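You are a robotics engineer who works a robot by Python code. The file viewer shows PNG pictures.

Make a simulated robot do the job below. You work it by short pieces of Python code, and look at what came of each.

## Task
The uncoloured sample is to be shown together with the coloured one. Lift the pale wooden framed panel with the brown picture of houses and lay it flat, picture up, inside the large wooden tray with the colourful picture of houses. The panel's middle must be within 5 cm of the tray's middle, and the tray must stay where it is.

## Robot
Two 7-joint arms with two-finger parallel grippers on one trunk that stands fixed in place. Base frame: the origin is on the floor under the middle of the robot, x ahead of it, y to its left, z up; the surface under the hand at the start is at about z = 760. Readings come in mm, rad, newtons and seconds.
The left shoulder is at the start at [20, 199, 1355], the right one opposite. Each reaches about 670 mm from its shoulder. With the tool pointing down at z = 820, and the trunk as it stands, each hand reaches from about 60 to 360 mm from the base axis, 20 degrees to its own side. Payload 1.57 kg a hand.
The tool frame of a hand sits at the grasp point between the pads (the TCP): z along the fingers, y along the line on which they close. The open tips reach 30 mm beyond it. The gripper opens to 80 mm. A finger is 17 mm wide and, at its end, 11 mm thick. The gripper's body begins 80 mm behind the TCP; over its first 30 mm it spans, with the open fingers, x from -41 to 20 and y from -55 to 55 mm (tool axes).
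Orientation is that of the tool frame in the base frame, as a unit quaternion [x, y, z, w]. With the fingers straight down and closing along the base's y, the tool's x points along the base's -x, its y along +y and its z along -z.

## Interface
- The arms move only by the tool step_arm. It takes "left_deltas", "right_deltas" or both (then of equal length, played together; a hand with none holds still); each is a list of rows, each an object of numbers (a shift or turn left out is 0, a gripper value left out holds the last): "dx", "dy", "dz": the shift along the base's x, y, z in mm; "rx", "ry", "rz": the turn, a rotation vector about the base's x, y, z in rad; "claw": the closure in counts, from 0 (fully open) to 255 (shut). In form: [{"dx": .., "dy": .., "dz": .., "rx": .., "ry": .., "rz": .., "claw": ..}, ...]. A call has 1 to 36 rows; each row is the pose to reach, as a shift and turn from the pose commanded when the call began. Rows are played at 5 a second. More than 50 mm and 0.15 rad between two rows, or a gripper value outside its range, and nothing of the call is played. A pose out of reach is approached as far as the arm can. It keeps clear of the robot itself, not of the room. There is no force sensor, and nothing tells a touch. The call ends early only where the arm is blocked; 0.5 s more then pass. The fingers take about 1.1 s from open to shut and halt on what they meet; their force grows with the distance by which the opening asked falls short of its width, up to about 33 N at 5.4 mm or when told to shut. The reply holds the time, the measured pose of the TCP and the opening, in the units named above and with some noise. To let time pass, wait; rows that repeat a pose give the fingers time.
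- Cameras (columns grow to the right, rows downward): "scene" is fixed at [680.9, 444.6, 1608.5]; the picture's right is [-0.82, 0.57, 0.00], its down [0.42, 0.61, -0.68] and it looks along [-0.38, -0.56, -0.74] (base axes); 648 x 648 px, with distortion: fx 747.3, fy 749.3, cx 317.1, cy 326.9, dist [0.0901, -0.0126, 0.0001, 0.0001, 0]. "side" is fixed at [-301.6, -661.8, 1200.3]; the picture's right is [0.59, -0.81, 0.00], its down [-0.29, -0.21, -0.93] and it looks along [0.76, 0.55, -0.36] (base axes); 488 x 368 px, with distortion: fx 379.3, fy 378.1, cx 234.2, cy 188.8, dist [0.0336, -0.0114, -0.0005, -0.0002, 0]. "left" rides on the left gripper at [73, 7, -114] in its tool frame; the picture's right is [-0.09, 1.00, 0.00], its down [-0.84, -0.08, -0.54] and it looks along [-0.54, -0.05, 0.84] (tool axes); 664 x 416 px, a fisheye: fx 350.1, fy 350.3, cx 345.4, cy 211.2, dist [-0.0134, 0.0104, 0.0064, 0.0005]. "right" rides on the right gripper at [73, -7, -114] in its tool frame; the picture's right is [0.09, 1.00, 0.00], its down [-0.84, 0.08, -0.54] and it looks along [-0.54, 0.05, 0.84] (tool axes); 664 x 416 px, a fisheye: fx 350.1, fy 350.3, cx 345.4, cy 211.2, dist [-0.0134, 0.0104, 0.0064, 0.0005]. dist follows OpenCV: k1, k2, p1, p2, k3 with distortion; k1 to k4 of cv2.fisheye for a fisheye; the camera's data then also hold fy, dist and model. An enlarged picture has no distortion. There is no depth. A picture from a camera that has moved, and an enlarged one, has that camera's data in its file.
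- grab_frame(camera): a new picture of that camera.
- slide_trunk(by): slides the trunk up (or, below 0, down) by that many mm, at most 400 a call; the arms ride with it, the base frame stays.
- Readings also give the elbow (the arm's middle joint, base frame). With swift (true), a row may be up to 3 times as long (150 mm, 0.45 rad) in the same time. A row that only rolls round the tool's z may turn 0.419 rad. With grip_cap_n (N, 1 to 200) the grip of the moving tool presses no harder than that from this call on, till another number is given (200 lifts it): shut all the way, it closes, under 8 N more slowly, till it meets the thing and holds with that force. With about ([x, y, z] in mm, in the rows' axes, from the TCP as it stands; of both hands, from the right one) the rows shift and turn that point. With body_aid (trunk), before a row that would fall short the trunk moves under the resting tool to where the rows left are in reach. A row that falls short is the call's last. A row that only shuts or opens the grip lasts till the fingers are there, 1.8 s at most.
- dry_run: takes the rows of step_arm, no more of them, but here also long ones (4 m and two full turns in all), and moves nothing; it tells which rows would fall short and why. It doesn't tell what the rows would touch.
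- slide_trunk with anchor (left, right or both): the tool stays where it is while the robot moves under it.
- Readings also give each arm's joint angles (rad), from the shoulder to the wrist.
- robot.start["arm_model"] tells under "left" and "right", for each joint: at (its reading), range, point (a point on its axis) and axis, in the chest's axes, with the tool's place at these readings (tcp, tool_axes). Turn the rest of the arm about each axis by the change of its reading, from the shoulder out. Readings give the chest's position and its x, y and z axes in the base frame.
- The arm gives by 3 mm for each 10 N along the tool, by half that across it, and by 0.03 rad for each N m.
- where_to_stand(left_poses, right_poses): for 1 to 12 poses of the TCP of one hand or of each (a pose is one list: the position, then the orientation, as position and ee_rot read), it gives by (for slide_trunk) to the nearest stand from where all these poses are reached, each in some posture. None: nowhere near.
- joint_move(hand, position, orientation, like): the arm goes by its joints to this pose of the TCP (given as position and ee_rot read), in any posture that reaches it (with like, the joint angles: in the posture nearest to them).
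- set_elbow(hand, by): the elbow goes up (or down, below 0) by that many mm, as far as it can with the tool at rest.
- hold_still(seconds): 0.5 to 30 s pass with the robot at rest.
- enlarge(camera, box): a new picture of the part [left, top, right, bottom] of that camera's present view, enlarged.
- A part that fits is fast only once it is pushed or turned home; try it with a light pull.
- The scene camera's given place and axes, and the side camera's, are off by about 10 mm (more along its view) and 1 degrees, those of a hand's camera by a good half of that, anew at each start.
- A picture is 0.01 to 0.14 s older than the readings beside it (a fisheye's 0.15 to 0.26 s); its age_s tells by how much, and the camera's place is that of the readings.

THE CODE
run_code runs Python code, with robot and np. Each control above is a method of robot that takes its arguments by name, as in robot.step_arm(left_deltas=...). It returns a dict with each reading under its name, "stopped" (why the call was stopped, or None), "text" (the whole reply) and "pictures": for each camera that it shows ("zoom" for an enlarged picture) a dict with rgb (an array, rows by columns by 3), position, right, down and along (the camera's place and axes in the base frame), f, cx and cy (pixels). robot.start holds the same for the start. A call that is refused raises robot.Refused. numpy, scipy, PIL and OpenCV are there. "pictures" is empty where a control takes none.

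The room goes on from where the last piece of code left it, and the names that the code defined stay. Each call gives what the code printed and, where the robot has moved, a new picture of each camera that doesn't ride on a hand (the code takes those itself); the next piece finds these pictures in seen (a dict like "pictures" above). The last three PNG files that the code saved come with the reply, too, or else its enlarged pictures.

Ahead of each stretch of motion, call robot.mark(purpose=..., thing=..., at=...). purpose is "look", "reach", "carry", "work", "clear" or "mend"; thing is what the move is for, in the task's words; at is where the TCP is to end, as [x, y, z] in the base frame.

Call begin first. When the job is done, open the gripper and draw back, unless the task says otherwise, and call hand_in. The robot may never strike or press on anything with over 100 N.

Request:
begin()

```text
The code runs in /workdir/runs/start0.
time_s: 0.0
left_position: [397.2, 294.3, 1067.8]
left_ee_rot: [-0.001, 1.0, 0.001, 0.0]
left_finger_gap: 80.0
left_joint angles: [1.082, 0.826, -1.089, 1.309, 1.229, -1.588, 0.401]
left_elbow: [183.3, 357.1, 1281.9]
right_position: [198.2, -285.6, 978.0]
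right_ee_rot: [-0.001, 1.0, 0.0, 0.001]
right_finger_gap: 80.1
right_joint angles: [-0.267, 1.016, -0.236, 2.176, 0.829, -1.492, 0.625]
right_elbow: [11.0, -397.5, 1224.1]
trunk travel left (down, up): [-730.0, 510.0]
chest position: [0.3, -1.2, 1355.2]
chest axes: [[1.0, 0.0, 0.0], [0.0, 1.0, 0.0], [0.0, 0.0, 1.0]]
at 0 s; pictures: scene, side
```

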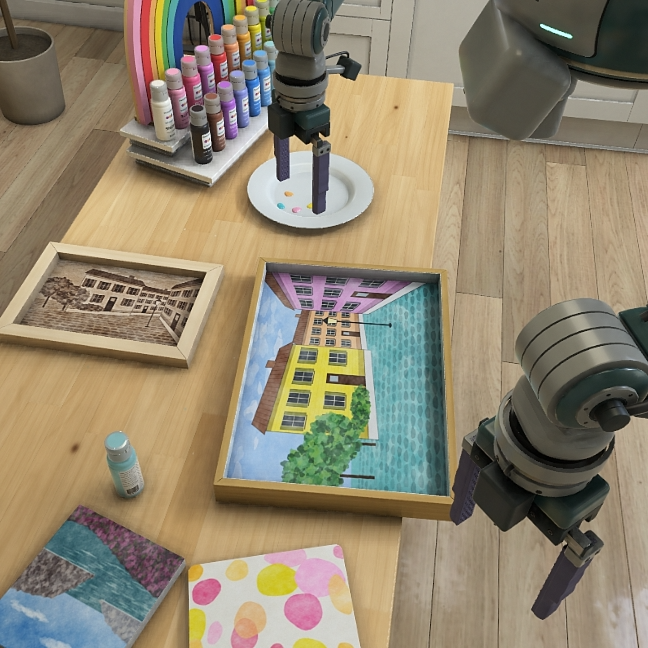

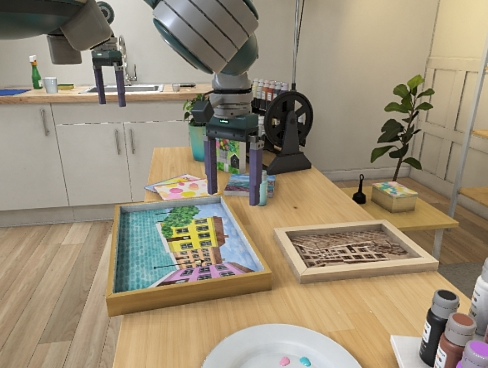

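```python
import pprint
print(robot.start.keys())
pprint.pprint(robot.start['arm_model'])
for k,v in robot.start['pictures'].items():
    print(k,{a:b for a,b in v.items() if a!='rgb'})
from PIL import Image
z1=robot.enlarge(camera='scene',box=[0,190,250,440]); print(z1['text']); print({a:b for a,b in z1['pictures']['zoom'].items() if a!='rgb'})
Image.fromarray(z1['pictures']['zoom']['rgb']).save('z1.png')
z2=robot.enlarge(camera='side',box=[260,190,450,310])
Image.fromarray(z2['pictures']['zoom']['rgb']).save('z2.png')
r=robot.grab_frame(camera='right'); Image.fromarray(r['pictures']['right']['rgb']).save('r.png')
print({a:b for a,b in r['pictures']['right'].items() if a!='rgb'})
```

```text
dict_keys(['stopped', 'text', 'time_s', 'left_position', 'left_ee_rot', 'left_finger_gap', 'left_joint angles', 'left_elbow', 'right_position', 'right_ee_rot', 'right_finger_gap', 'right_joint angles', 'right_elbow', 'trunk travel left (down, up)', 'chest position', 'chest axes', 'pictures', 'arm_model'])
{'left': {'at': [1.08193,
                 0.82502,
                 -1.08821,
                 1.30952,
                 1.22924,
                 -1.58895,
                 0.40177],
          'axis': [[0.0, -1.0, 0.0],
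                   [0.4697, 0.0, 0.8829],
                   [-0.5991, -0.7345, 0.3187],
                   [-0.1151, -0.3149, -0.9421],
                   [-0.9203, 0.3909, -0.0182],
                   [-0.391, -0.9204, -0.0001],
                   [-0.0001, 0.0, 1.0]],
          'point': [[20.0, 137.8, 0.0],
                    [20.0, 198.9, 0.0],
                    [63.0, 251.6, -22.9],
                    [184.1, 358.9, -73.5],
                    [258.9, 353.9, -81.0],
                    [397.1, 295.2, -78.2],
                    [397.1, 295.2, -133.2]],
          'range': [[-1.15192, 2.96706],
                    [-0.40143, 2.56563],
                    [-2.56563, 2.56563],
                    [0.03491, 2.51327],
                    [-2.86234, 2.86234],
                    [-2.00713, 2.00713],
                    [-3.00197, 3.00197]],
          'slides': [False, False, False, False, False, False, False],
          'tcp': [397.1, 295.2, -288.2],
          'tool_axes': [[-1.0, -0.0001, -0.0001],
                        [-0.0001, 1.0, 0.0],
                        [0.0001, 0.0, -1.0]]},
 'right': {'at': [-0.26721,
                  1.01561,
                  -0.23527,
                  2.17573,
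                  0.82938,
                  -1.49208,
                  0.62465],
           'axis': [[0.0, -1.0, 0.0],
                    [-0.9645, 0.0, 0.264],
                    [-0.1391, -0.8498, -0.5084],
                    [0.443, -0.5125, 0.7355],
                    [0.8076, 0.5844, -0.0792],
                    [0.5863, -0.8101, 0.0005],
                    [-0.0002, -0.0007, -1.0]],
           'point': [[20.0, -137.8, 0.0],
                     [20.0, -198.9, 0.0],
                     [10.0, -259.9, -36.5],
                     [9.9, -399.0, -133.3],
                     [77.2, -374.2, -156.6],
                     [198.4, -286.5, -168.5],
                     [198.4, -286.5, -223.5]],
           'range': [[-1.15192, 2.96706],
                     [-0.40143, 2.56563],
                     [-2.56563, 2.56563],
                     [0.03491, 2.51327],
                     [-2.86234, 2.86234],
                     [-2.00713, 2.00713],
                     [-3.00197, 3.00197]],
           'slides': [False, False, False, False, False, False, False],
           'tcp': [198.4, -286.6, -378.5],
           'tool_axes': [[-1.0, -0.0017, 0.0002],
                         [-0.0017, 1.0, -0.0007],
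                         [-0.0002, -0.0007, -1.0]]}}
scene {'position': array([ 680.9,  444.6, 1608.5]), 'right': array([-0.8233,  0.5676,  0.    ]), 'down': array([ 0.4178,  0.6059, -0.677 ]), 'along': array([-0.3843, -0.5573, -0.736 ]), 'f': 747.3, 'cx': 317.1, 'cy': 326.9, 'fy': 749.3, 'dist': array([ 0.0901, -0.0126,  0.0001,  0.0001,  0.    ]), 'model': 'radial', 'age_s': 0.094}
right {'position': array([ 124.5, -293.5, 1090.5]), 'right': array([-9.360e-02,  9.956e-01,  1.000e-04]), 'down': array([0.8373, 0.0786, 0.5412]), 'along': array([ 0.5388,  0.0507, -0.8409]), 'f': 350.1, 'cx': 345.4, 'cy': 211.2, 'fy': 350.3, 'dist': array([-0.0134,  0.0104,  0.0064,  0.0005]), 'model': 'fisheye', 'age_s': 0.199}
left {'position': array([ 323.6,  301. , 1181.9]), 'right': array([9.330e-02, 9.957e-01, 4.000e-04]), 'down': array([ 0.8371, -0.0788,  0.5414]), 'along': array([ 0.539 , -0.0502, -0.8407]), 'f': 350.1, 'cx': 345.4, 'cy': 211.2, 'fy': 350.3, 'dist': array([-0.0134,  0.0104,  0.0064,  0.0005]), 'model': 'fisheye', 'age_s': 0.199}
side {'position': array([-301.6, -661.8, 1200.3]), 'right': array([ 0.5878, -0.809 ,  0.    ]), 'down': array([-0.2881, -0.2093, -0.9344]), 'along': array([ 0.7559,  0.5493, -0.3561]), 'f': 379.3, 'cx': 234.2, 'cy': 188.8, 'fy': 378.1, 'dist': array([ 0.0336, -0.0114, -0.0005, -0.0002,  0.    ]), 'model': 'radial', 'age_s': 0.083}
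2.61 times; it has an f, cx and cy of its own
{'position': array([ 680.9,  444.6, 1608.5]), 'right': array([-0.8233,  0.5676,  0.    ]), 'down': array([ 0.4178,  0.6059, -0.677 ]), 'along': array([-0.3843, -0.5573, -0.736 ]), 'f': 1948.2, 'cx': 818.2, 'cy': 354.5, 'age_s': 0.094}
{'position': array([ 124.5, -293.5, 1090.5]), 'right': array([-9.360e-02,  9.956e-01,  1.000e-04]), 'down': array([0.8373, 0.0786, 0.5412]), 'along': array([ 0.5388,  0.0507, -0.8409]), 'f': 350.1, 'cx': 345.4, 'cy': 211.2, 'fy': 350.3, 'dist': array([-0.0134,  0.0104,  0.0064,  0.0005]), 'model': 'fisheye', 'age_s': 0.199}
at 0 s; pictures: z1.png, z2.png, r.png
```

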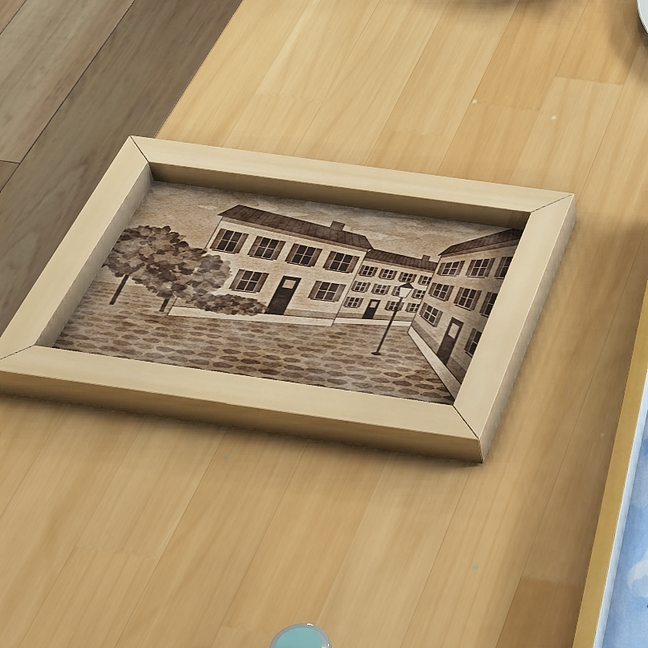

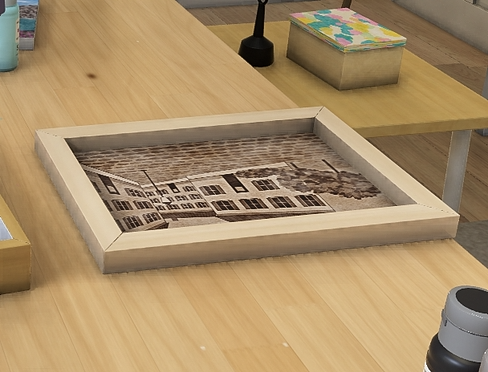

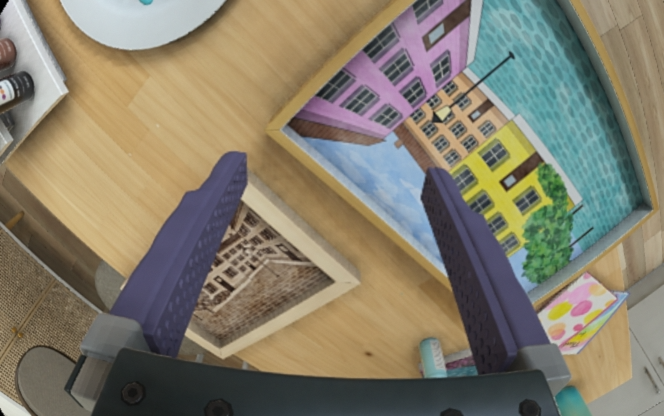

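```python
import cv2
def ray(c,u,v):
    p=np.array([[[u,v]]],float)
    K=np.array([[c['f'],0,c['cx']],[0,c.get('fy',c['f']),c['cy']],[0,0,1]])
    m=c.get('model')
    if m=='fisheye':
        n=cv2.fisheye.undistortPoints(p,K,np.array(c['dist']))[0,0]
    elif m=='radial':
        n=cv2.undistortPoints(p,K,np.array(c['dist']))[0,0]
    else:
        n=np.array([(u-c['cx'])/c['f'],(v-c['cy'])/c['f']])
    d=n[0]*np.array(c['right'])+n[1]*np.array(c['down'])+np.array(c['along'])
    return np.array(c['position'],float),d/np.linalg.norm(d)
def onz(c,u,v,z):
    o,d=ray(c,u,v); return o+d*(z-o[2])/d[2]
def tri(*obs):
    A=np.zeros((3,3));b=np.zeros(3);R=[]
    for c,u,v in obs:
        o,d=ray(c,u,v);M=np.eye(3)-np.outer(d,d);A+=M;b+=M@o;R.append((o,M))
    p=np.linalg.solve(A,b)
    return p,[round(float(np.linalg.norm(M@(p-o))),1) for o,M in R]
def proj(c,P):
    P=np.atleast_2d(np.array(P,float))-np.array(c['position'])
    X=np.stack([P@np.array(c['right']),P@np.array(c['down']),P@np.array(c['along'])],1)
    K=np.array([[c['f'],0,c['cx']],[0,c.get('fy',c['f']),c['cy']],[0,0,1]])
    m=c.get('model')
    if m=='fisheye':
        return cv2.fisheye.projectPoints(X[None],np.zeros(3),np.zeros(3),K,np.array(c['dist']))[0][0]
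    return cv2.projectPoints(X,np.zeros(3),np.zeros(3),K,np.array(c['dist']) if m=='radial' else np.zeros(5))[0][:,0]
np.set_printoptions(precision=1,suppress=True)
Z1=z1['pictures']['zoom'];Z2=z2['pictures']['zoom'];R0=r['pictures']['right']
Z3=robot.enlarge(camera='scene',box=[195,240,485,530])['pictures']['zoom'];Image.fromarray(Z3['rgb']).save('z3.png')
Z4=robot.enlarge(camera='side',box=[95,180,285,325])['pictures']['zoom'];Image.fromarray(Z4['rgb']).save('z4.png')
L0=robot.grab_frame(camera='left')['pictures']['left'];Image.fromarray(L0['rgb']).save('l.png')
print(tri((Z1,575,193),(Z2,104,251),(R0,249,170)))
print(tri((Z1,575,193),(Z2,104,251)))
print(tri((Z1,481,440),(Z2,35,130),(R0,360,283)))
print(tri((Z1,481,440),(Z2,35,130)))
print(tri((Z1,131,135),(Z2,459,215)))
print('bottom',tri((Z1,575,218),(Z2,104,274)))
print(tri((Z2,322,106),(R0,222,357)))
```

```text
(array([ 292.3, -385.9,  771.4]), [3.3, 4.9, 7.8])
(array([ 292.8, -390. ,  773.1]), [0.9, 0.9])
(array([ 436.8, -244.6,  771.8]), [1.5, 2.3, 1.7])
(array([ 437.8, -243.3,  772.8]), [1.5, 1.5])
(array([ 503.2, -599.9,  775.5]), [1.2, 1.2])
bottom (array([ 294.5, -390.7,  751.7]), [0.8, 0.8])
(array([ 634.7, -454.8,  780.6]), [1.6, 1.6])
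at 0 s; pictures: z3.png, z4.png, l.png
```

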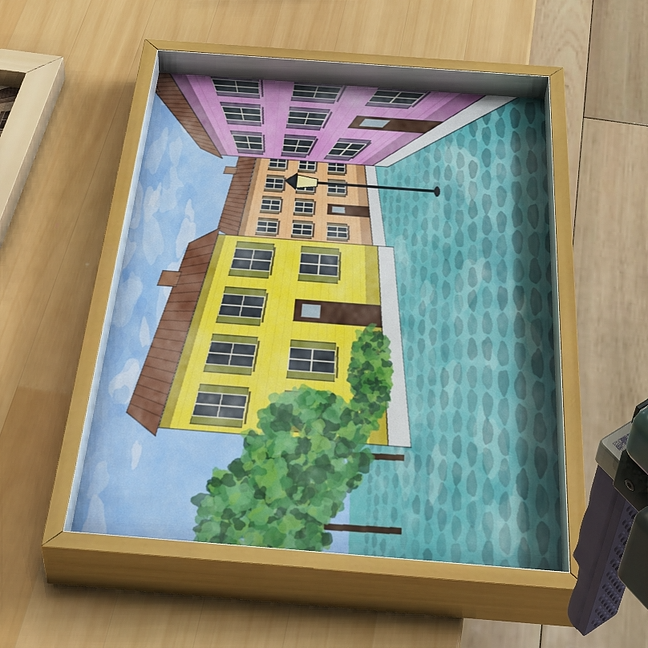

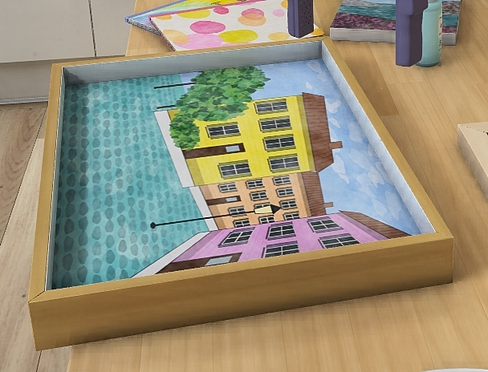

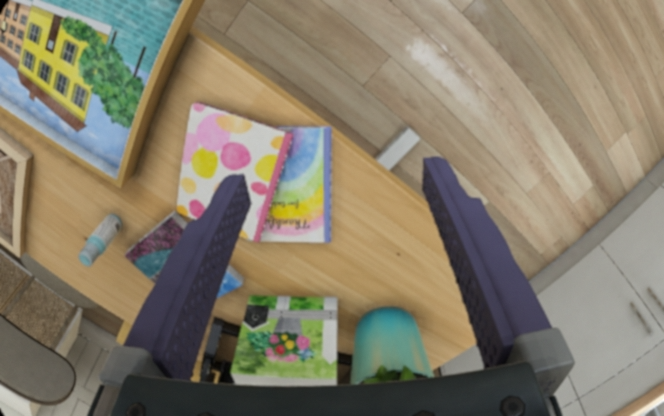

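```python
T={}
T['A']=tri((Z3,146,39),(Z4,454,237),(R0,268,130))
T['B']=tri((Z3,563,68),(Z4,28,302))
T['C']=tri((Z3,579,574),(Z4,52,64),(R0,656,208))
T['D']=tri((Z3,42,544),(Z4,332,37),(L0,120,184))
for k in T: print(k,T[k])
print(tri((Z3,146,39),(Z4,454,237)),tri((Z3,579,574),(Z4,52,64)),tri((Z3,42,544),(Z4,332,37)))
A,B,C,D=[T[k][0] for k in 'ABCD']
print([np.linalg.norm(a-b) for a,b in [(A,B),(B,C),(C,D),(D,A)]], (A+B+C+D)/4)
print('lamp foot',tri((Z3,437,191),(Z4,153,225),(R0,512,55)))
print('lamp foot',tri((Z3,437,191),(Z4,153,225)))
print('chimney',tri((Z3,160,270),(Z4,342,147)))
print('trunk',tri((Z3,401,531),(Z4,154,87)))
print('panel lamp foot',tri((Z1,377,354),(Z2,150,178)))
for nm,(u,v) in dict(o1=(575,193),o2=(481,440),o3=(131,135),i1=(531,212),i2=(453,405),i3=(149,162),i4=(34,345)).items():
    print(nm,onz(Z1,u,v,773))
for nm,(u,v) in dict(o1=(104,251),o2=(35,130),o3=(459,215),o4=(322,106),i1=(122,232),i2=(64,138),i4=(314,117)).items():
    print(nm,onz(Z2,u,v,773))
Z5=robot.enlarge(camera='scene',box=[120,245,240,385])['pictures']['zoom'];Image.fromarray(Z5['rgb']).save('z5.png')
Z6=robot.enlarge(camera='side',box=[265,215,355,290])['pictures']['zoom'];Image.fromarray(Z6['rgb']).save('z6.png')
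Z7=robot.enlarge(camera='right',box=[170,150,390,370])['pictures']['zoom'];Image.fromarray(Z7['rgb']).save('z7.png')
```

```text
A (array([ 240.1, -355. ,  790.8]), [2.0, 3.8, 4.5])
B (array([  12. , -159.8,  789. ]), [0.6, 0.6])
C (array([273.5, 154.2, 792.1]), [3.0, 1.5, 3.6])
D (array([502.8, -40.1, 791.8]), [10.4, 4.4, 10.3])
(array([ 243.5, -353.9,  791.8]), [1.3, 1.3]) (array([275.9, 154.4, 792.6]), [1.2, 1.2]) (array([511.1, -33.1, 790.6]), [2.9, 2.9])
[np.float64(300.18440977920324), np.float64(408.65983889140745), np.float64(300.52364830410653), np.float64(410.1342091492199)] [ 257.1 -100.2  790.9]
lamp foot (array([ 143.9, -132.6,  768.5]), [3.5, 3.6, 6.0])
lamp foot (array([ 148.2, -131.6,  768.4]), [0.4, 0.4])
chimney (array([ 341.5, -177.6,  770. ]), [0.0, 0.0])
trunk (array([331.9,  65.5, 769.1]), [1.4, 1.4])
panel lamp foot (array([ 451.3, -356.6,  751.7]), [2.2, 2.2])
o1 [ 292.4 -389.1  773. ]
o2 [ 437.1 -241.7  773. ]
o3 [ 502.4 -601.2  773. ]
i1 [ 323.7 -389.5  773. ]
i2 [ 437.9 -273.9  773. ]
i3 [ 502.6 -569.5  773. ]
i4 [ 618.3 -454.8  773. ]
o1 [ 294.  -390.4  773. ]
o2 [ 439.4 -244.   773. ]
o3 [ 510.1 -600.2  773. ]
o4 [ 655.5 -450.8  773. ]
i1 [ 326.2 -389.8  773. ]
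i2 [ 441.  -274.5  773. ]
i4 [ 625.1 -451.6  773. ]
at 0 s; pictures: z5.png, z6.png, z7.png
```

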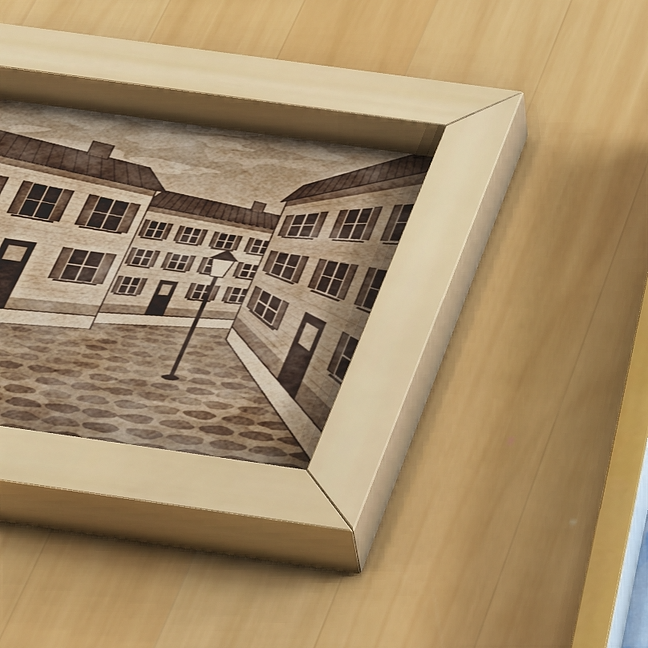

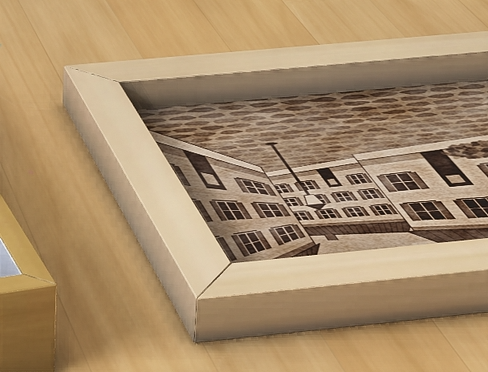

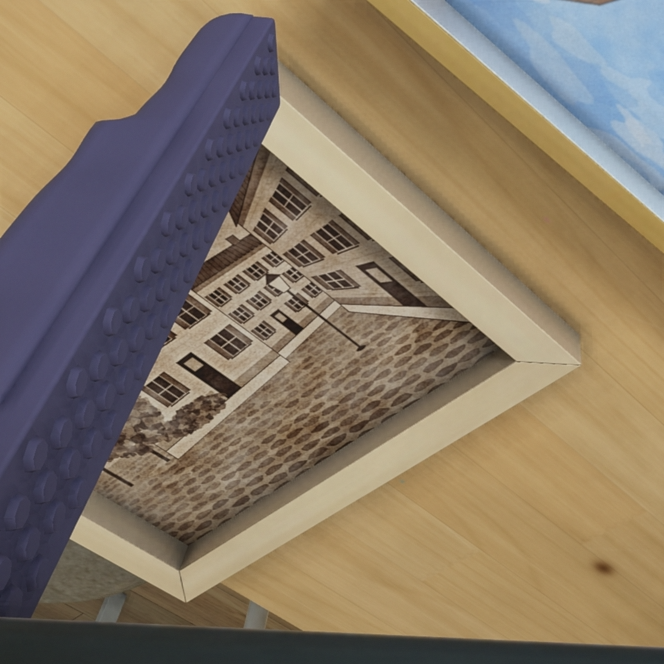

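```python
from scipy.spatial.transform import Rotation as Rot
S0=robot.start['pictures']['scene'];SD0=robot.start['pictures']['side']
for nm,(u,v) in dict(edge1=(452,85),edge2=(390,640),far1=(62,240),far2=(130,135),rack=(212,187),rack2=(130,163),plate=(311,195),bottle=(131,490)).items():
    print(nm,onz(S0,u,v,755))
def toolR(yaw,tilt):
    # yaw: heading (deg) of the direction in which the fingers lean; tilt in deg
    R0_=Rot.from_quat([0,1,0,0])
    return Rot.from_euler('z',yaw,degrees=True)*Rot.from_euler('y',-tilt,degrees=True)*R0_
print(toolR(-44.8,20).as_matrix().round(2).tolist())
for tilt in (10,15,20,25,30):
    g=[406,-487,790]+list(toolR(-44.8,tilt).as_quat())
    g2=[406,-487,870]+list(toolR(-44.8,tilt).as_quat())
    p=[329,-159,805]+list(toolR(50.2,tilt).as_quat())
    p2=[329,-159,880]+list(toolR(50.2,tilt).as_quat())
    print(tilt,robot.where_to_stand(right_poses=[g,g2,p,p2])['text'])
Z8=robot.enlarge(camera='scene',box=[250,110,360,220])['pictures']['zoom'];Image.fromarray(Z8['rgb']).save('z8.png')
Z9=robot.enlarge(camera='side',box=[190,135,290,211])['pictures']['zoom'];Image.fromarray(Z9['rgb']).save('z9.png')
Z10=robot.enlarge(camera='scene',box=[440,460,610,630])['pictures']['zoom'];Image.fromarray(Z10['rgb']).save('z10.png')
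```

```text
edge1 [-409.8 -621.3  755. ]
edge2 [435.7 231.3 755. ]
far1 [ 480.9 -616.4  755. ]
far2 [ 248.1 -842.6  755. ]
rack [ 196.  -603.5  755. ]
rack2 [ 288.9 -756.6  755. ]
plate [  57.3 -479.6  755. ]
bottle [ 592.7 -103.8  755. ]
[[-0.67, 0.7, 0.24], [0.66, 0.71, -0.24], [-0.34, 0.0, -0.94]]
10 by: None
15 by: -300.0
20 by: -300.0
25 by: -300.0
30 by: -300.0
at 0 s; pictures: scene, side, z8.png, z9.png, z10.png
```

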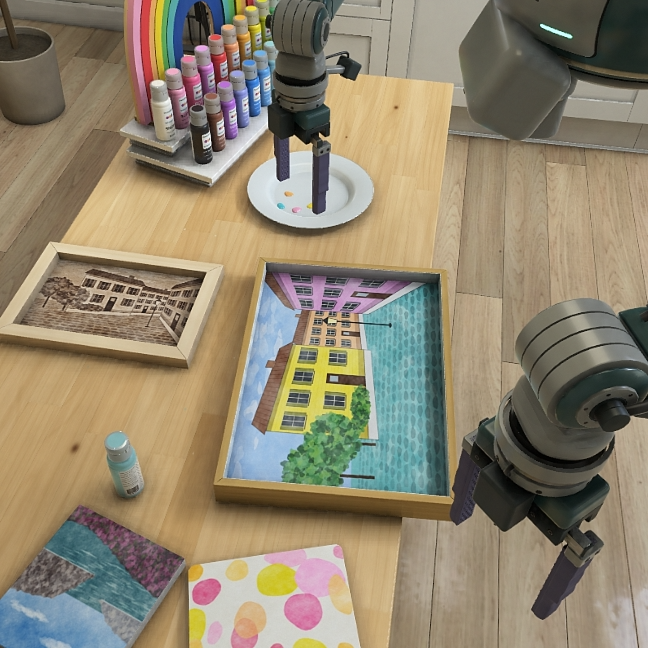

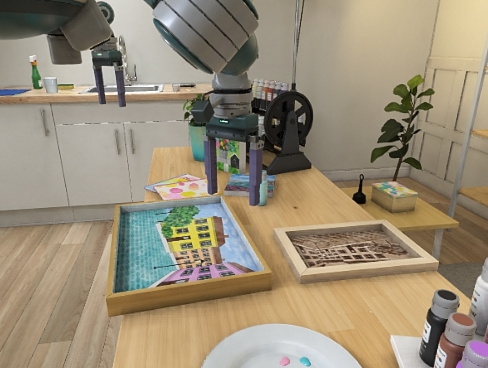

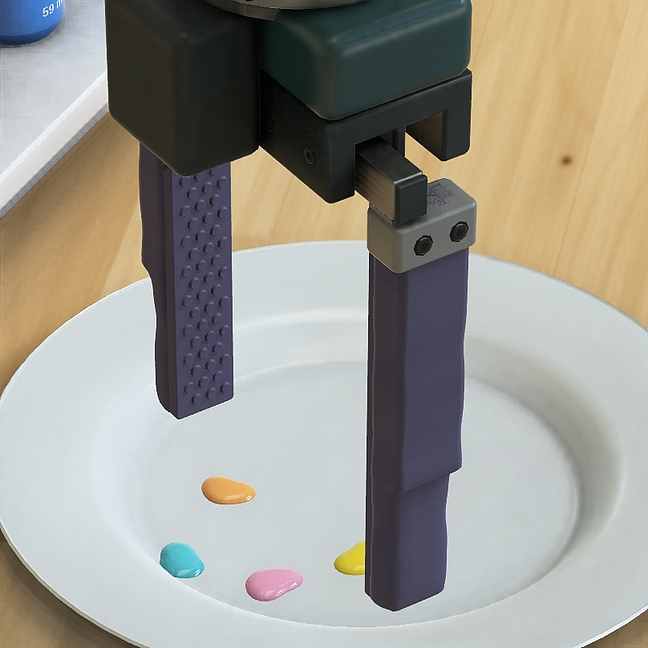

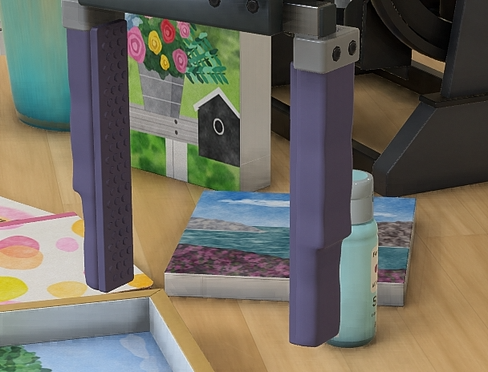

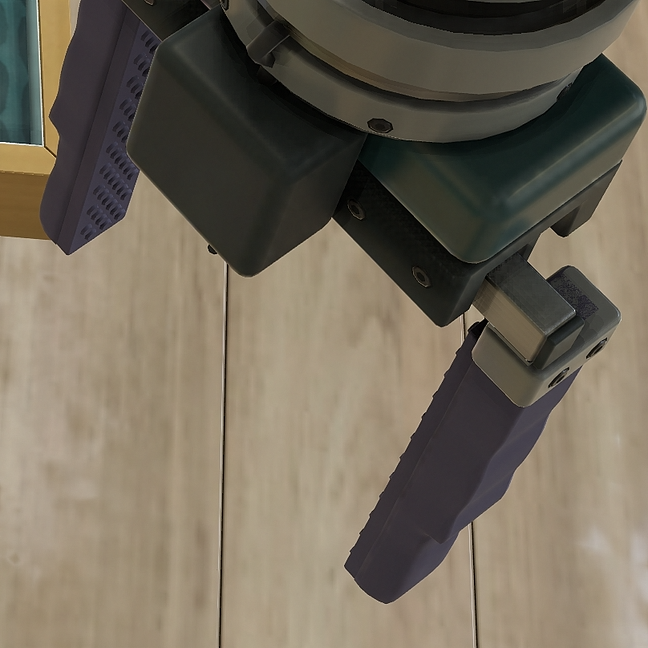

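```python
from scipy.optimize import least_squares
AM=robot.start['arm_model']
def fk(h,q,chest):
    m=AM[h];R=np.eye(3);t=np.zeros(3);pts=[]
    for i in range(7):
        a=np.array(m['axis'][i]);a=a/np.linalg.norm(a);p=np.array(m['point'][i])
        pts.append(R@p+t+chest)
        Ri=Rot.from_rotvec(a*(q[i]-m['at'][i])).as_matrix()
        t=R@(p-Ri@p)+t;R=R@Ri
    return R@np.array(m['tcp'])+t+chest,R@np.array(m['tool_axes']).T,np.array(pts)
def ik(h,P,Rt,chest,q0,w=1.0):
    rg=np.array(AM[h]['range'])
    def f(q):
        p,R,_=fk(h,q,chest)
        return np.r_[p-P,200*Rot.from_matrix(R@Rt.T).as_rotvec(),w*(q-q0)]
    s=least_squares(f,np.clip(q0,rg[:,0]+.03,rg[:,1]-.03),bounds=(rg[:,0]+.02,rg[:,1]-.02))
    return s.x,np.linalg.norm(s.fun[:6])
qr=np.array(AM['right']['at']);ql=np.array(AM['left']['at'])
np.set_printoptions(precision=2,suppress=True)
for dz in (-160,-200,-240,-300):
    ch=np.array([0.3,-1.2,1355.2+dz])
    q,e=ik('left',np.array([397.2,294.3,1067.8]),toolR(0,0).as_matrix(),ch,ql);print(dz,'left anchored',q,round(e,1))
    qa,e=ik('right',np.array([198,-286,978.]),toolR(0,0).as_matrix(),ch,qr);print(dz,'right anchored',qa,round(e,1))
    for tilt in (15,20,25,30):
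        q,e=ik('right',np.array([406,-487,788.]),toolR(-44.8,tilt).as_matrix(),ch,qa)
        q2,e2=ik('right',np.array([329,-159,805.]),toolR(50.2,tilt).as_matrix(),ch,q)
        print('  ',tilt,q,round(e,1),fk('right',q,ch)[2][3].round(),q2,round(e2,1))
for tilt in (15,20,25,30):
    g=[406,-487,790]+list(toolR(-44.8,tilt).as_quat())
    rv=(toolR(-44.8,tilt)*toolR(0,0).inv()).as_rotvec()
    print(robot.dry_run(right_deltas=[dict(dx=208,dy=-201,dz=-188,rx=rv[0],ry=rv[1],rz=rv[2])])['text'])
```

```text
-160 left anchored [ 1.49  0.82 -1.06  1.3   1.38 -1.99  0.43] 0.0
-160 right anchored [-0.08  1.26  0.19  2.49  1.46 -1.87  0.86] 0.0
   15 [ 0.91  0.6  -0.47  0.23  0.72 -0.92  0.3 ] 8.1 [ 196. -326. 1089.] [ 0.53  0.74 -0.96  1.77  0.86 -1.25 -0.07] 0.0
   20 [ 0.78  0.64 -0.44  0.45  0.66 -0.93  0.43] 0.2 [ 177. -335. 1072.] [ 0.45  0.79 -0.9   1.81  0.86 -1.15 -0.1 ] 0.0
   25 [ 0.61  0.69 -0.39  0.72  0.56 -0.93  0.59] 0.1 [ 149. -345. 1052.] [ 0.37  0.82 -0.84  1.83  0.87 -1.04 -0.14] 0.0
   30 [ 0.49  0.71 -0.36  0.87  0.46 -0.9   0.72] 0.0 [ 131. -348. 1041.] [ 0.31  0.86 -0.82  1.84  0.9  -0.9  -0.19] 0.0
-200 left anchored [ 1.72  0.8  -1.27  1.21  1.52 -1.99  0.42] 0.0
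-200 right anchored [ 0.08  1.39  0.18  2.48  1.67 -1.87  0.91] 0.0
   15 [ 0.86  0.72 -0.53  0.54  0.77 -1.14  0.42] 0.1 [ 178. -349. 1050.] [ 0.59  0.79 -0.93  1.9   0.93 -1.36 -0.01] 0.0
   20 [ 0.69  0.78 -0.47  0.81  0.71 -1.13  0.58] 0.0 [ 151. -361. 1033.] [ 0.5   0.83 -0.86  1.94  0.92 -1.26 -0.04] 0.0
   25 [ 0.57  0.82 -0.43  0.98  0.63 -1.09  0.69] 0.0 [ 133. -367. 1023.] [ 0.42  0.88 -0.81  1.96  0.93 -1.14 -0.08] 0.0
   30 [ 0.47  0.83 -0.4   1.1   0.54 -1.05  0.8 ] 0.0 [ 118. -370. 1015.] [ 0.35  0.93 -0.78  1.98  0.94 -1.01 -0.11] 0.0
-240 left anchored [ 1.94  0.75 -1.49  1.08  1.66 -1.99  0.36] 0.0
-240 right anchored [ 0.53  1.4  -0.07  2.43  1.84 -1.99  0.97] 0.0
   15 [ 0.87  0.87 -0.66  0.79  0.9  -1.26  0.55] 0.0 [ 161. -372. 1022.] [ 0.72  0.85 -0.97  1.99  1.04 -1.43  0.07] 0.0
   20 [ 0.74  0.92 -0.61  0.99  0.84 -1.22  0.68] 0.0 [ 141. -381. 1013.] [ 0.64  0.91 -0.91  2.04  1.03 -1.32  0.04] 0.0
   25 [ 0.63  0.96 -0.57  1.14  0.76 -1.18  0.79] 0.0 [ 126. -388. 1007.] [ 0.55  0.96 -0.86  2.07  1.02 -1.21  0.01] 0.0
   30 [ 0.53  0.98 -0.54  1.25  0.67 -1.13  0.9 ] 0.0 [ 113. -391. 1002.] [ 0.47  1.01 -0.82  2.09  1.02 -1.07 -0.02] 0.0
-300 left anchored [ 2.22  0.55 -1.92  0.74  1.93 -1.99  0.16] 0.1
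-300 right anchored [ 0.11  1.84  0.42  2.29  2.13 -1.76  0.82] 0.0
   15 [ 0.9   0.92 -0.53  0.97  0.84 -1.48  0.57] 0.0 [ 156. -383.  976.] [ 0.78  0.83 -0.8   2.08  1.15 -1.65  0.1 ] 0.0
   20 [ 0.77  0.97 -0.48  1.14  0.81 -1.44  0.67] 0.0 [ 138. -390.  967.] [ 0.69  0.88 -0.73  2.13  1.14 -1.56  0.07] 0.0
   25 [ 0.66  1.   -0.43  1.28  0.76 -1.39  0.76] 0.0 [ 123. -396.  960.] [ 0.6   0.94 -0.67  2.18  1.13 -1.44  0.05] 0.0
   30 [ 0.55  1.03 -0.39  1.39  0.69 -1.34  0.85] 0.0 [ 110. -400.  955.] [ 0.49  0.99 -0.61  2.21  1.13 -1.31  0.01] 0.0
right hand would fall short: row 1 (row 1: the arm is stretched; short by 111.0 mm and 0.262 rad; the last pose is in reach with the trunk moved by -200.0 mm; with body_aid the robot looks for a place from which the rows are in reach)
right hand would fall short: row 1 (row 1: the arm is stretched; short by 104.0 mm and 0.262 rad; the last pose is in reach with the trunk moved by -250.0 mm; with body_aid the robot looks for a place from which the rows are in reach)
right hand would fall short: row 1 (row 1: the arm is stretched; short by 94.0 mm and 0.244 rad; the last pose is in reach with the trunk moved by -250.0 mm; with body_aid the robot looks for a place from which the rows are in reach)
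right hand would fall short: row 1 (row 1: the arm is stretched; short by 88.0 mm and 0.244 rad; the last pose is in reach with the trunk moved by -200.0 mm; with body_aid the robot looks for a place from which the rows are in reach)
at 0 s; pictures: scene, side
```

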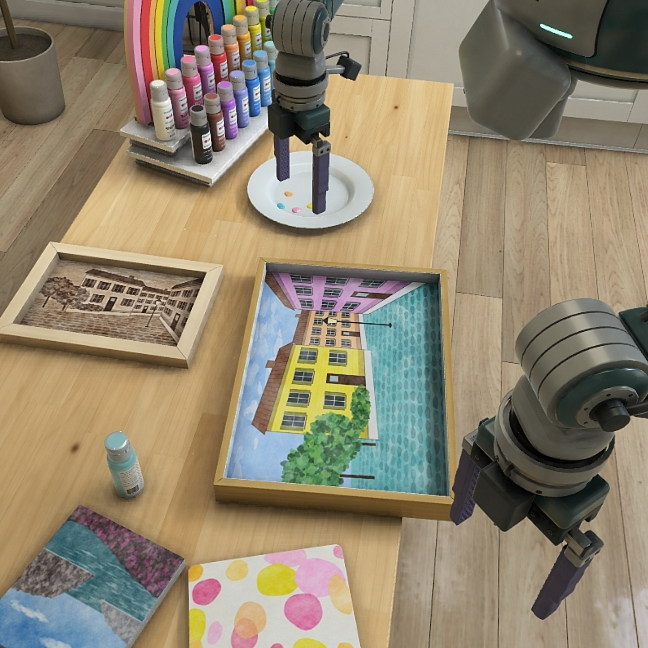

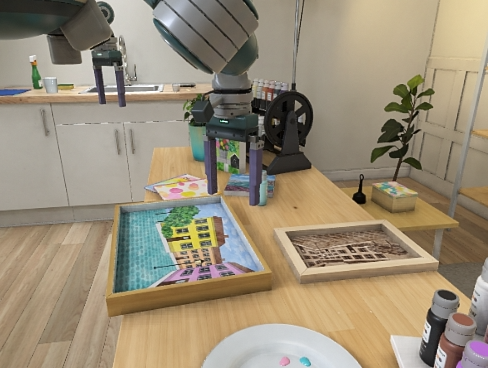

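```python
np.set_printoptions(precision=1,suppress=True)
pr=np.array([198.3,-286,977.5]);pl=np.array([397.3,294.2,1067.5])
print(proj(Z8,[pr+[8.5,-40,-30],pr+[-8.5,-40,-30]]),'obs (177,418),(233,399)  px/mm',Z8['f']/1080)
print(proj(Z9,[pr+[-8.5,40,-30],pr+[8.5,40,-30]]),'obs (107,292),(133,278)',Z9['f']/690)
print(proj(Z10,[pl+[8.5,-40,-30],pl+[-8.5,-40,-30]]),'obs (68,254),(124,217)',Z10['f']/650)
print(proj(Z7,[pr+[-8.5,-40,-30],pr+[8.5,-40,-30]]),'obs (274,18),(280,107)',Z7['f']/160)
print(proj(R0,[pr+[-8.5,-40,-30],pr+[8.5,-40,-30],pr+[-8.5,40,-30],pr+[8.5,40,-30]]))
def rows_path(P0,R0_,wps,claw=None):
    out=[]
    for i,(P,Rr) in enumerate(wps):
        d=np.array(P)-P0;rv=(Rr*R0_.inv()).as_rotvec()
        row=dict(dx=float(d[0]),dy=float(d[1]),dz=float(d[2]),rx=float(rv[0]),ry=float(rv[1]),rz=float(rv[2]))
        if claw is not None: row['claw']=float(claw[i] if hasattr(claw,'__len__') else claw)
        out.append(row)
    return out
def ease(n): 
    t=np.arange(1,n+1)/n; return 0.5*t+0.5*(3*t**2-2*t**3)
def slerp(Ra,Rb,s): return Rot.from_rotvec((Rb*Ra.inv()).as_rotvec()*s)*Ra
Pc=np.array([198.3,-286,978.]);Rc=toolR(0,0)
Rg=toolR(-44.8,20);G=np.array([406,-487,788.])
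axis=Rg.as_matrix()[:,2]
P1=G-axis*68+[0,0,200]
print(P1)
wps=[(Pc+(P1-Pc)*s,slerp(Rc,Rg,s)) for s in ease(10)]
rows1=rows_path(Pc,Rc,wps,claw=[round(85*s) for s in ease(10)])
print(robot.dry_run(right_deltas=rows1)['text'])
Za=robot.enlarge(camera='right',box=[200,130,480,230])['pictures']['zoom'];Image.fromarray(Za['rgb']).save('za.png')
print(proj(Za,[pr+[-8.5,-40,-30],pr+[8.5,-40,-30],pr+[-8.5,40,-30],pr+[8.5,40,-30]]))
Zb=robot.enlarge(camera='scene',box=[100,0,300,200])['pictures']['zoom'];Image.fromarray(Zb['rgb']).save('zb.png')
```

```text
[[205.9 397.9]
 [262.9 374.7]] obs (177,418),(233,399)  px/mm 4.085
[[ 87.9 283.9]
 [116.6 270.6]] obs (107,292),(133,278) 2.686086956521739
[[ 73.6 210.4]
 [131.5 170.9]] obs (68,254),(124,217) 4.451538461538462
[[313.   27. ]
 [316.9 114.3]] obs (274,18),(280,107) 5.646875
[[260.4 155.3]
 [261.2 188. ]
 [434.2 170.2]
 [426.8 201.4]]
[ 389.5 -470.6 1051.9]
every row is in reach
[[153.9 280.3]
 [157.2 354.5]
 [546.4 314.1]
 [528.1 384.7]]
at 0 s; pictures: scene, side, za.png, zb.png
```

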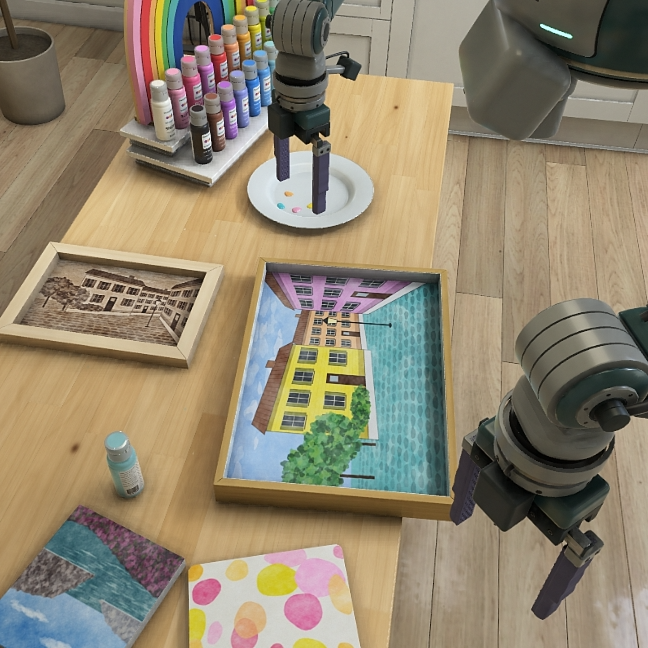

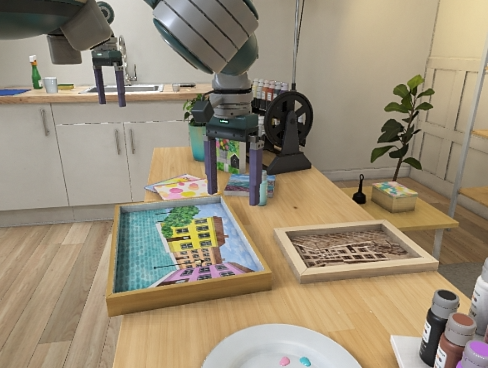

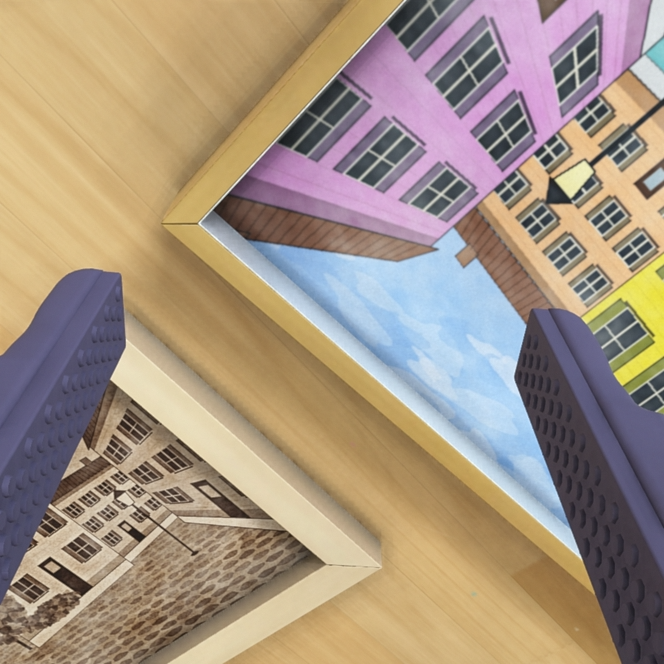

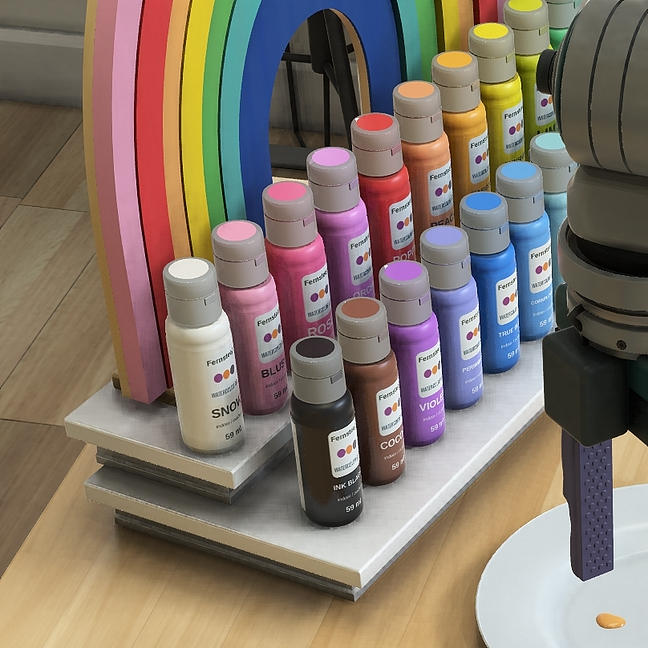

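```python
robot.mark(purpose='reach',thing='pale wooden framed panel with the brown picture of houses',at=[406,-487,794])
m1=robot.step_arm(right_deltas=rows1);print(m1['text'])
h1=robot.grab_frame(camera='right');R1=h1['pictures']['right'];Image.fromarray(R1['rgb']).save('r1.png')
print(h1['text'])
```

```text
time_s: 2.9
left_position: [397.2, 294.4, 1067.8]
left_ee_rot: [-0.001, 1.0, 0.001, 0.0]
left_finger_gap: 80.0
left_joint angles: [1.082, 0.826, -1.087, 1.309, 1.229, -1.588, 0.401]
left_elbow: [183.3, 357.1, 1281.9]
right_position: [389.0, -472.0, 1050.7]
right_ee_rot: [0.376, 0.91, -0.066, 0.16]
right_finger_gap: 53.7
right_joint angles: [0.524, 0.878, -0.227, 1.258, 0.66, -1.45, 0.679]
right_elbow: [119.5, -379.3, 1230.9]
right joints allow a turn about the tool's z of: [3.491, -3.84]
trunk travel left (down, up): [-730.0, 510.0]
chest position: [0.3, -1.2, 1355.2]
chest axes: [[1.0, 0.0, 0.0], [0.0, 1.0, 0.0], [0.0, 0.0, 1.0]]
taken
at 3 s; pictures: scene, side, r1.png
```

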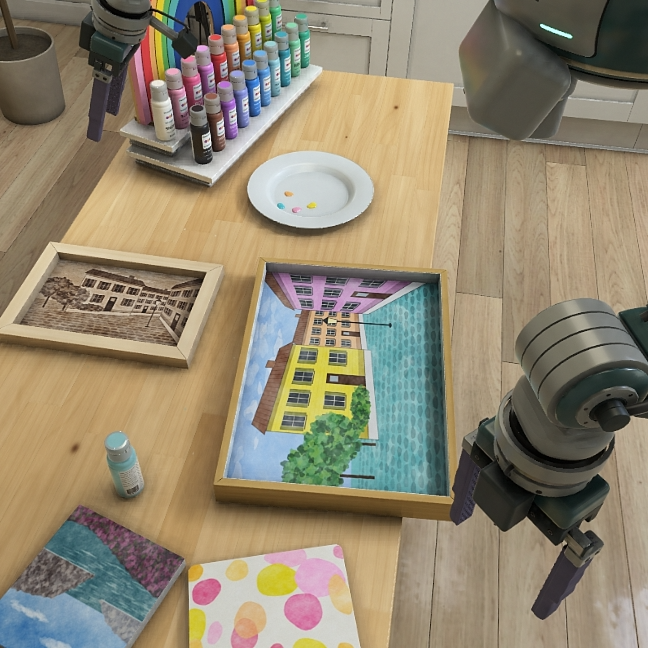

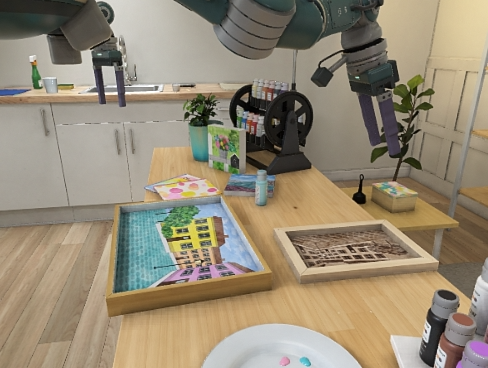

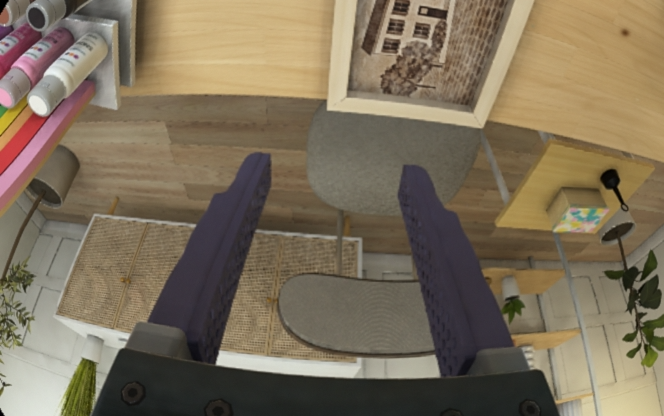

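```python
Zc=robot.enlarge(camera='right',box=[310,0,550,150])['pictures']['zoom'];Image.fromarray(Zc['rgb']).save('zc.png')
Zd=robot.enlarge(camera='scene',box=[40,40,150,150])['pictures']['zoom'];Image.fromarray(Zd['rgb']).save('zd.png')
Ze=robot.enlarge(camera='side',box=[335,85,435,161])['pictures']['zoom'];Image.fromarray(Ze['rgb']).save('ze.png')
print('canvas',onz(L0,285,297,760),'pot',onz(L0,388,308,760))
print('notebook corner',tri((L0,193,104),(S0,339,544)))
print(onz(R1,327,110,778),onz(R1,484,128,778))
print({k:v for k,v in Zc.items() if k!='rgb'})
```

```text
canvas [763.6 152.7 760. ] pot [809.1 333.2 760. ]
notebook corner (array([412.6,  97.6, 750. ]), [8.4, 8.4])
[ 484.8 -593.9  778. ] [ 630.5 -445.4  778. ]
{'position': array([ 307.7, -400.2, 1132.7]), 'right': array([ 0.6,  0.8, -0. ]), 'down': array([ 0.5, -0.4,  0.8]), 'along': array([ 0.6, -0.5, -0.6]), 'f': 742.0, 'cx': 86.4, 'cy': 695.5, 'age_s': 0.212}
at 3 s; pictures: zc.png, zd.png, ze.png
```

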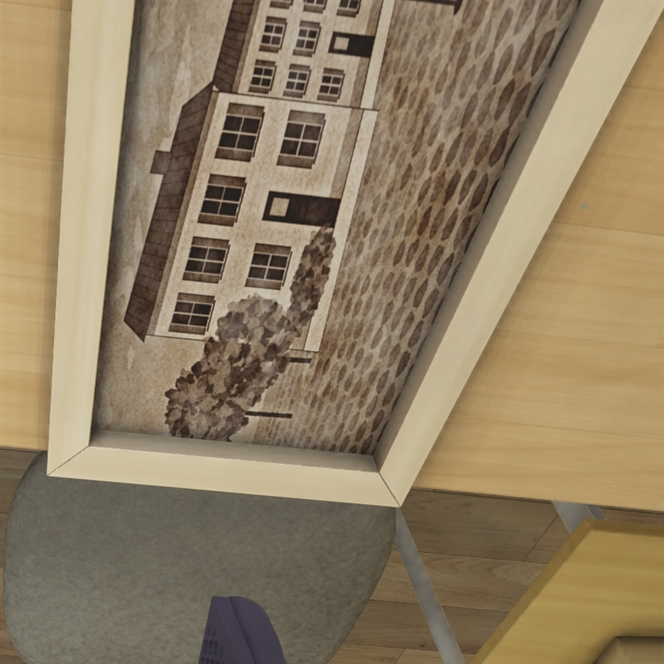

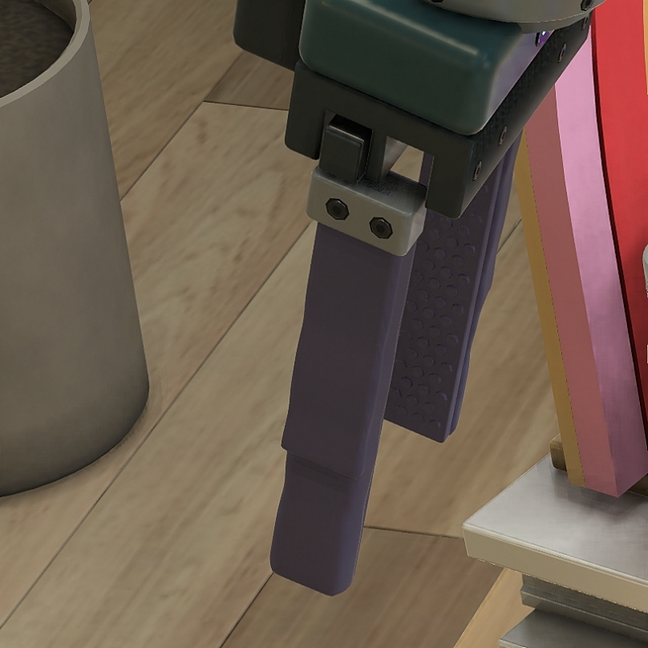

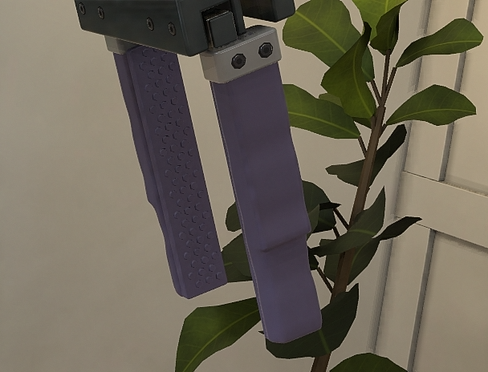

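```python
m2=robot.slide_trunk(by=-200);print(m2['text'])
h2=robot.grab_frame(camera='right');R2=h2['pictures']['right'];Image.fromarray(R2['rgb']).save('r2.png')
Zf=robot.enlarge(camera='right',box=[240,0,600,260])['pictures']['zoom'];Image.fromarray(Zf['rgb']).save('zf.png')
Zg=robot.enlarge(camera='side',box=[320,170,440,290])['pictures']['zoom'];Image.fromarray(Zg['rgb']).save('zg.png')
```

```text
time_s: 6.0
left_position: [398.0, 295.0, 867.9]
left_ee_rot: [-0.001, 1.0, 0.001, 0.0]
left_finger_gap: 80.0
left_joint angles: [1.075, 0.822, -1.084, 1.307, 1.225, -1.587, 0.4]
left_elbow: [184.4, 359.6, 1086.5]
right_position: [389.2, -471.4, 853.3]
right_ee_rot: [0.376, 0.91, -0.066, 0.16]
right_finger_gap: 53.7
right_joint angles: [0.52, 0.878, -0.229, 1.258, 0.66, -1.447, 0.682]
right_elbow: [120.0, -379.9, 1032.1]
trunk travel left (down, up): [-530.0, 710.0]
chest position: [-0.3, -0.3, 1158.1]
chest axes: [[1.0, 0.0, -0.0001], [0.0, 1.0, 0.0], [0.0001, 0.0, 1.0]]
at 6 s; pictures: scene, side, r2.png, zf.png, zg.png
```

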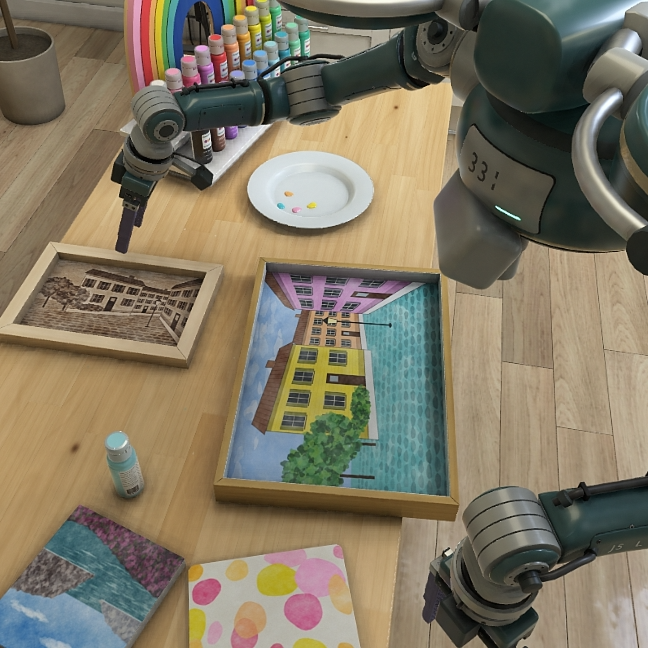

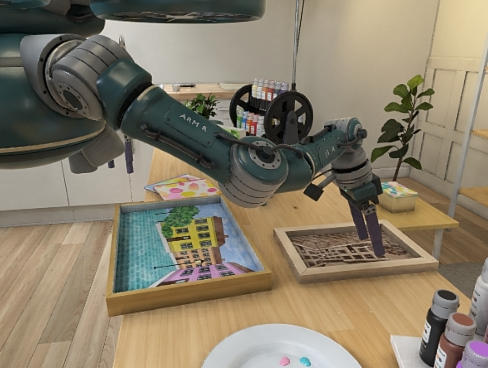

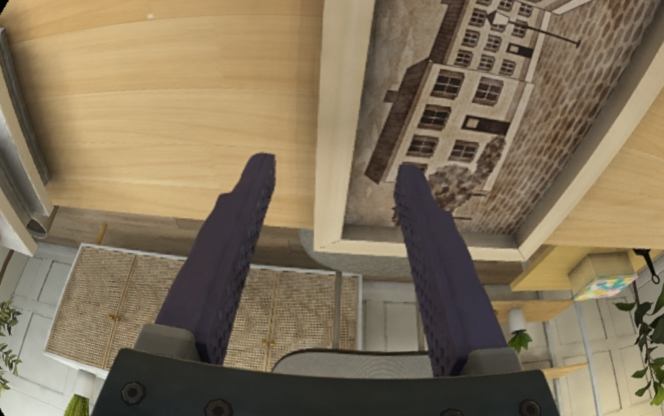

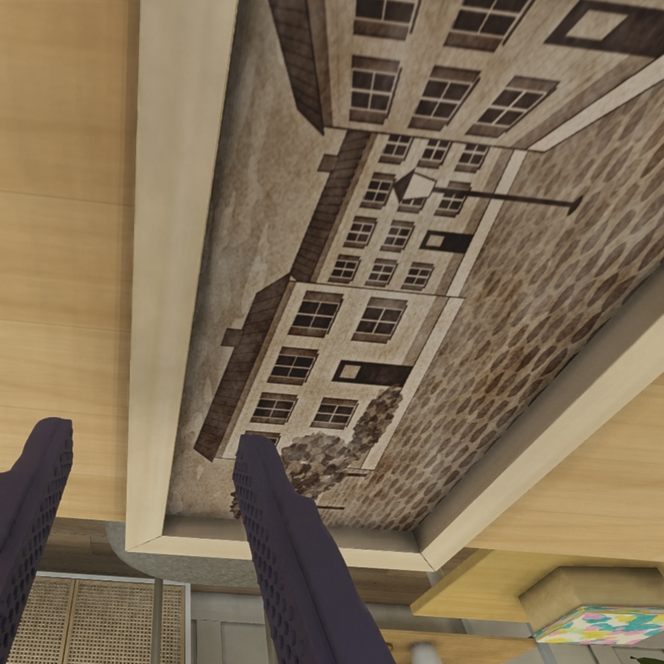

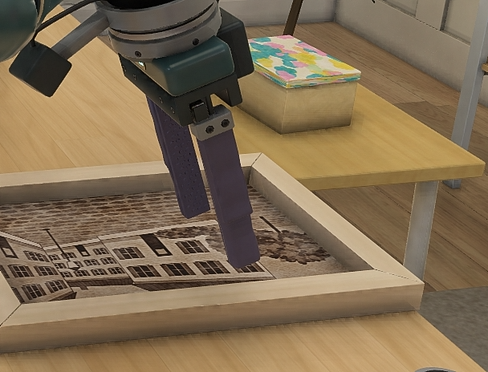

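```python
Zh=robot.enlarge(camera='scene',box=[45,180,155,290])['pictures']['zoom'];Image.fromarray(Zh['rgb']).save('zh.png')
Zi=robot.enlarge(camera='side',box=[360,212,444,276])['pictures']['zoom'];Image.fromarray(Zi['rgb']).save('zi.png')
Zj=robot.enlarge(camera='right',box=[240,130,430,270])['pictures']['zoom'];Image.fromarray(Zj['rgb']).save('zj.png')
for c in (R0,Z7,Za,R1,Zc,R2,Zf,Zj): print(c['position'],np.round(c['along'],4).tolist(),c['f'])
```

```text
[ 124.5 -293.5 1090.5] [0.5388, 0.0507, -0.8409] 350.1
[ 124.5 -293.5 1090.5] [0.5388, 0.0507, -0.8409] 903.5
[ 124.5 -293.5 1090.5] [0.5388, 0.0507, -0.8409] 768.1
[ 307.7 -400.2 1132.7] [0.5972, -0.5271, -0.6046] 350.1
[ 307.7 -400.2 1132.7] [0.5972, -0.5271, -0.6046] 742.0
[ 308.2 -399.   934.6] [0.5976, -0.5255, -0.6055] 350.1
[ 308.2 -399.   934.6] [0.5976, -0.5255, -0.6055] 467.5
[ 308.2 -399.   934.6] [0.5976, -0.5255, -0.6055] 1167.5
at 6 s; pictures: zh.png, zi.png, zj.png
```

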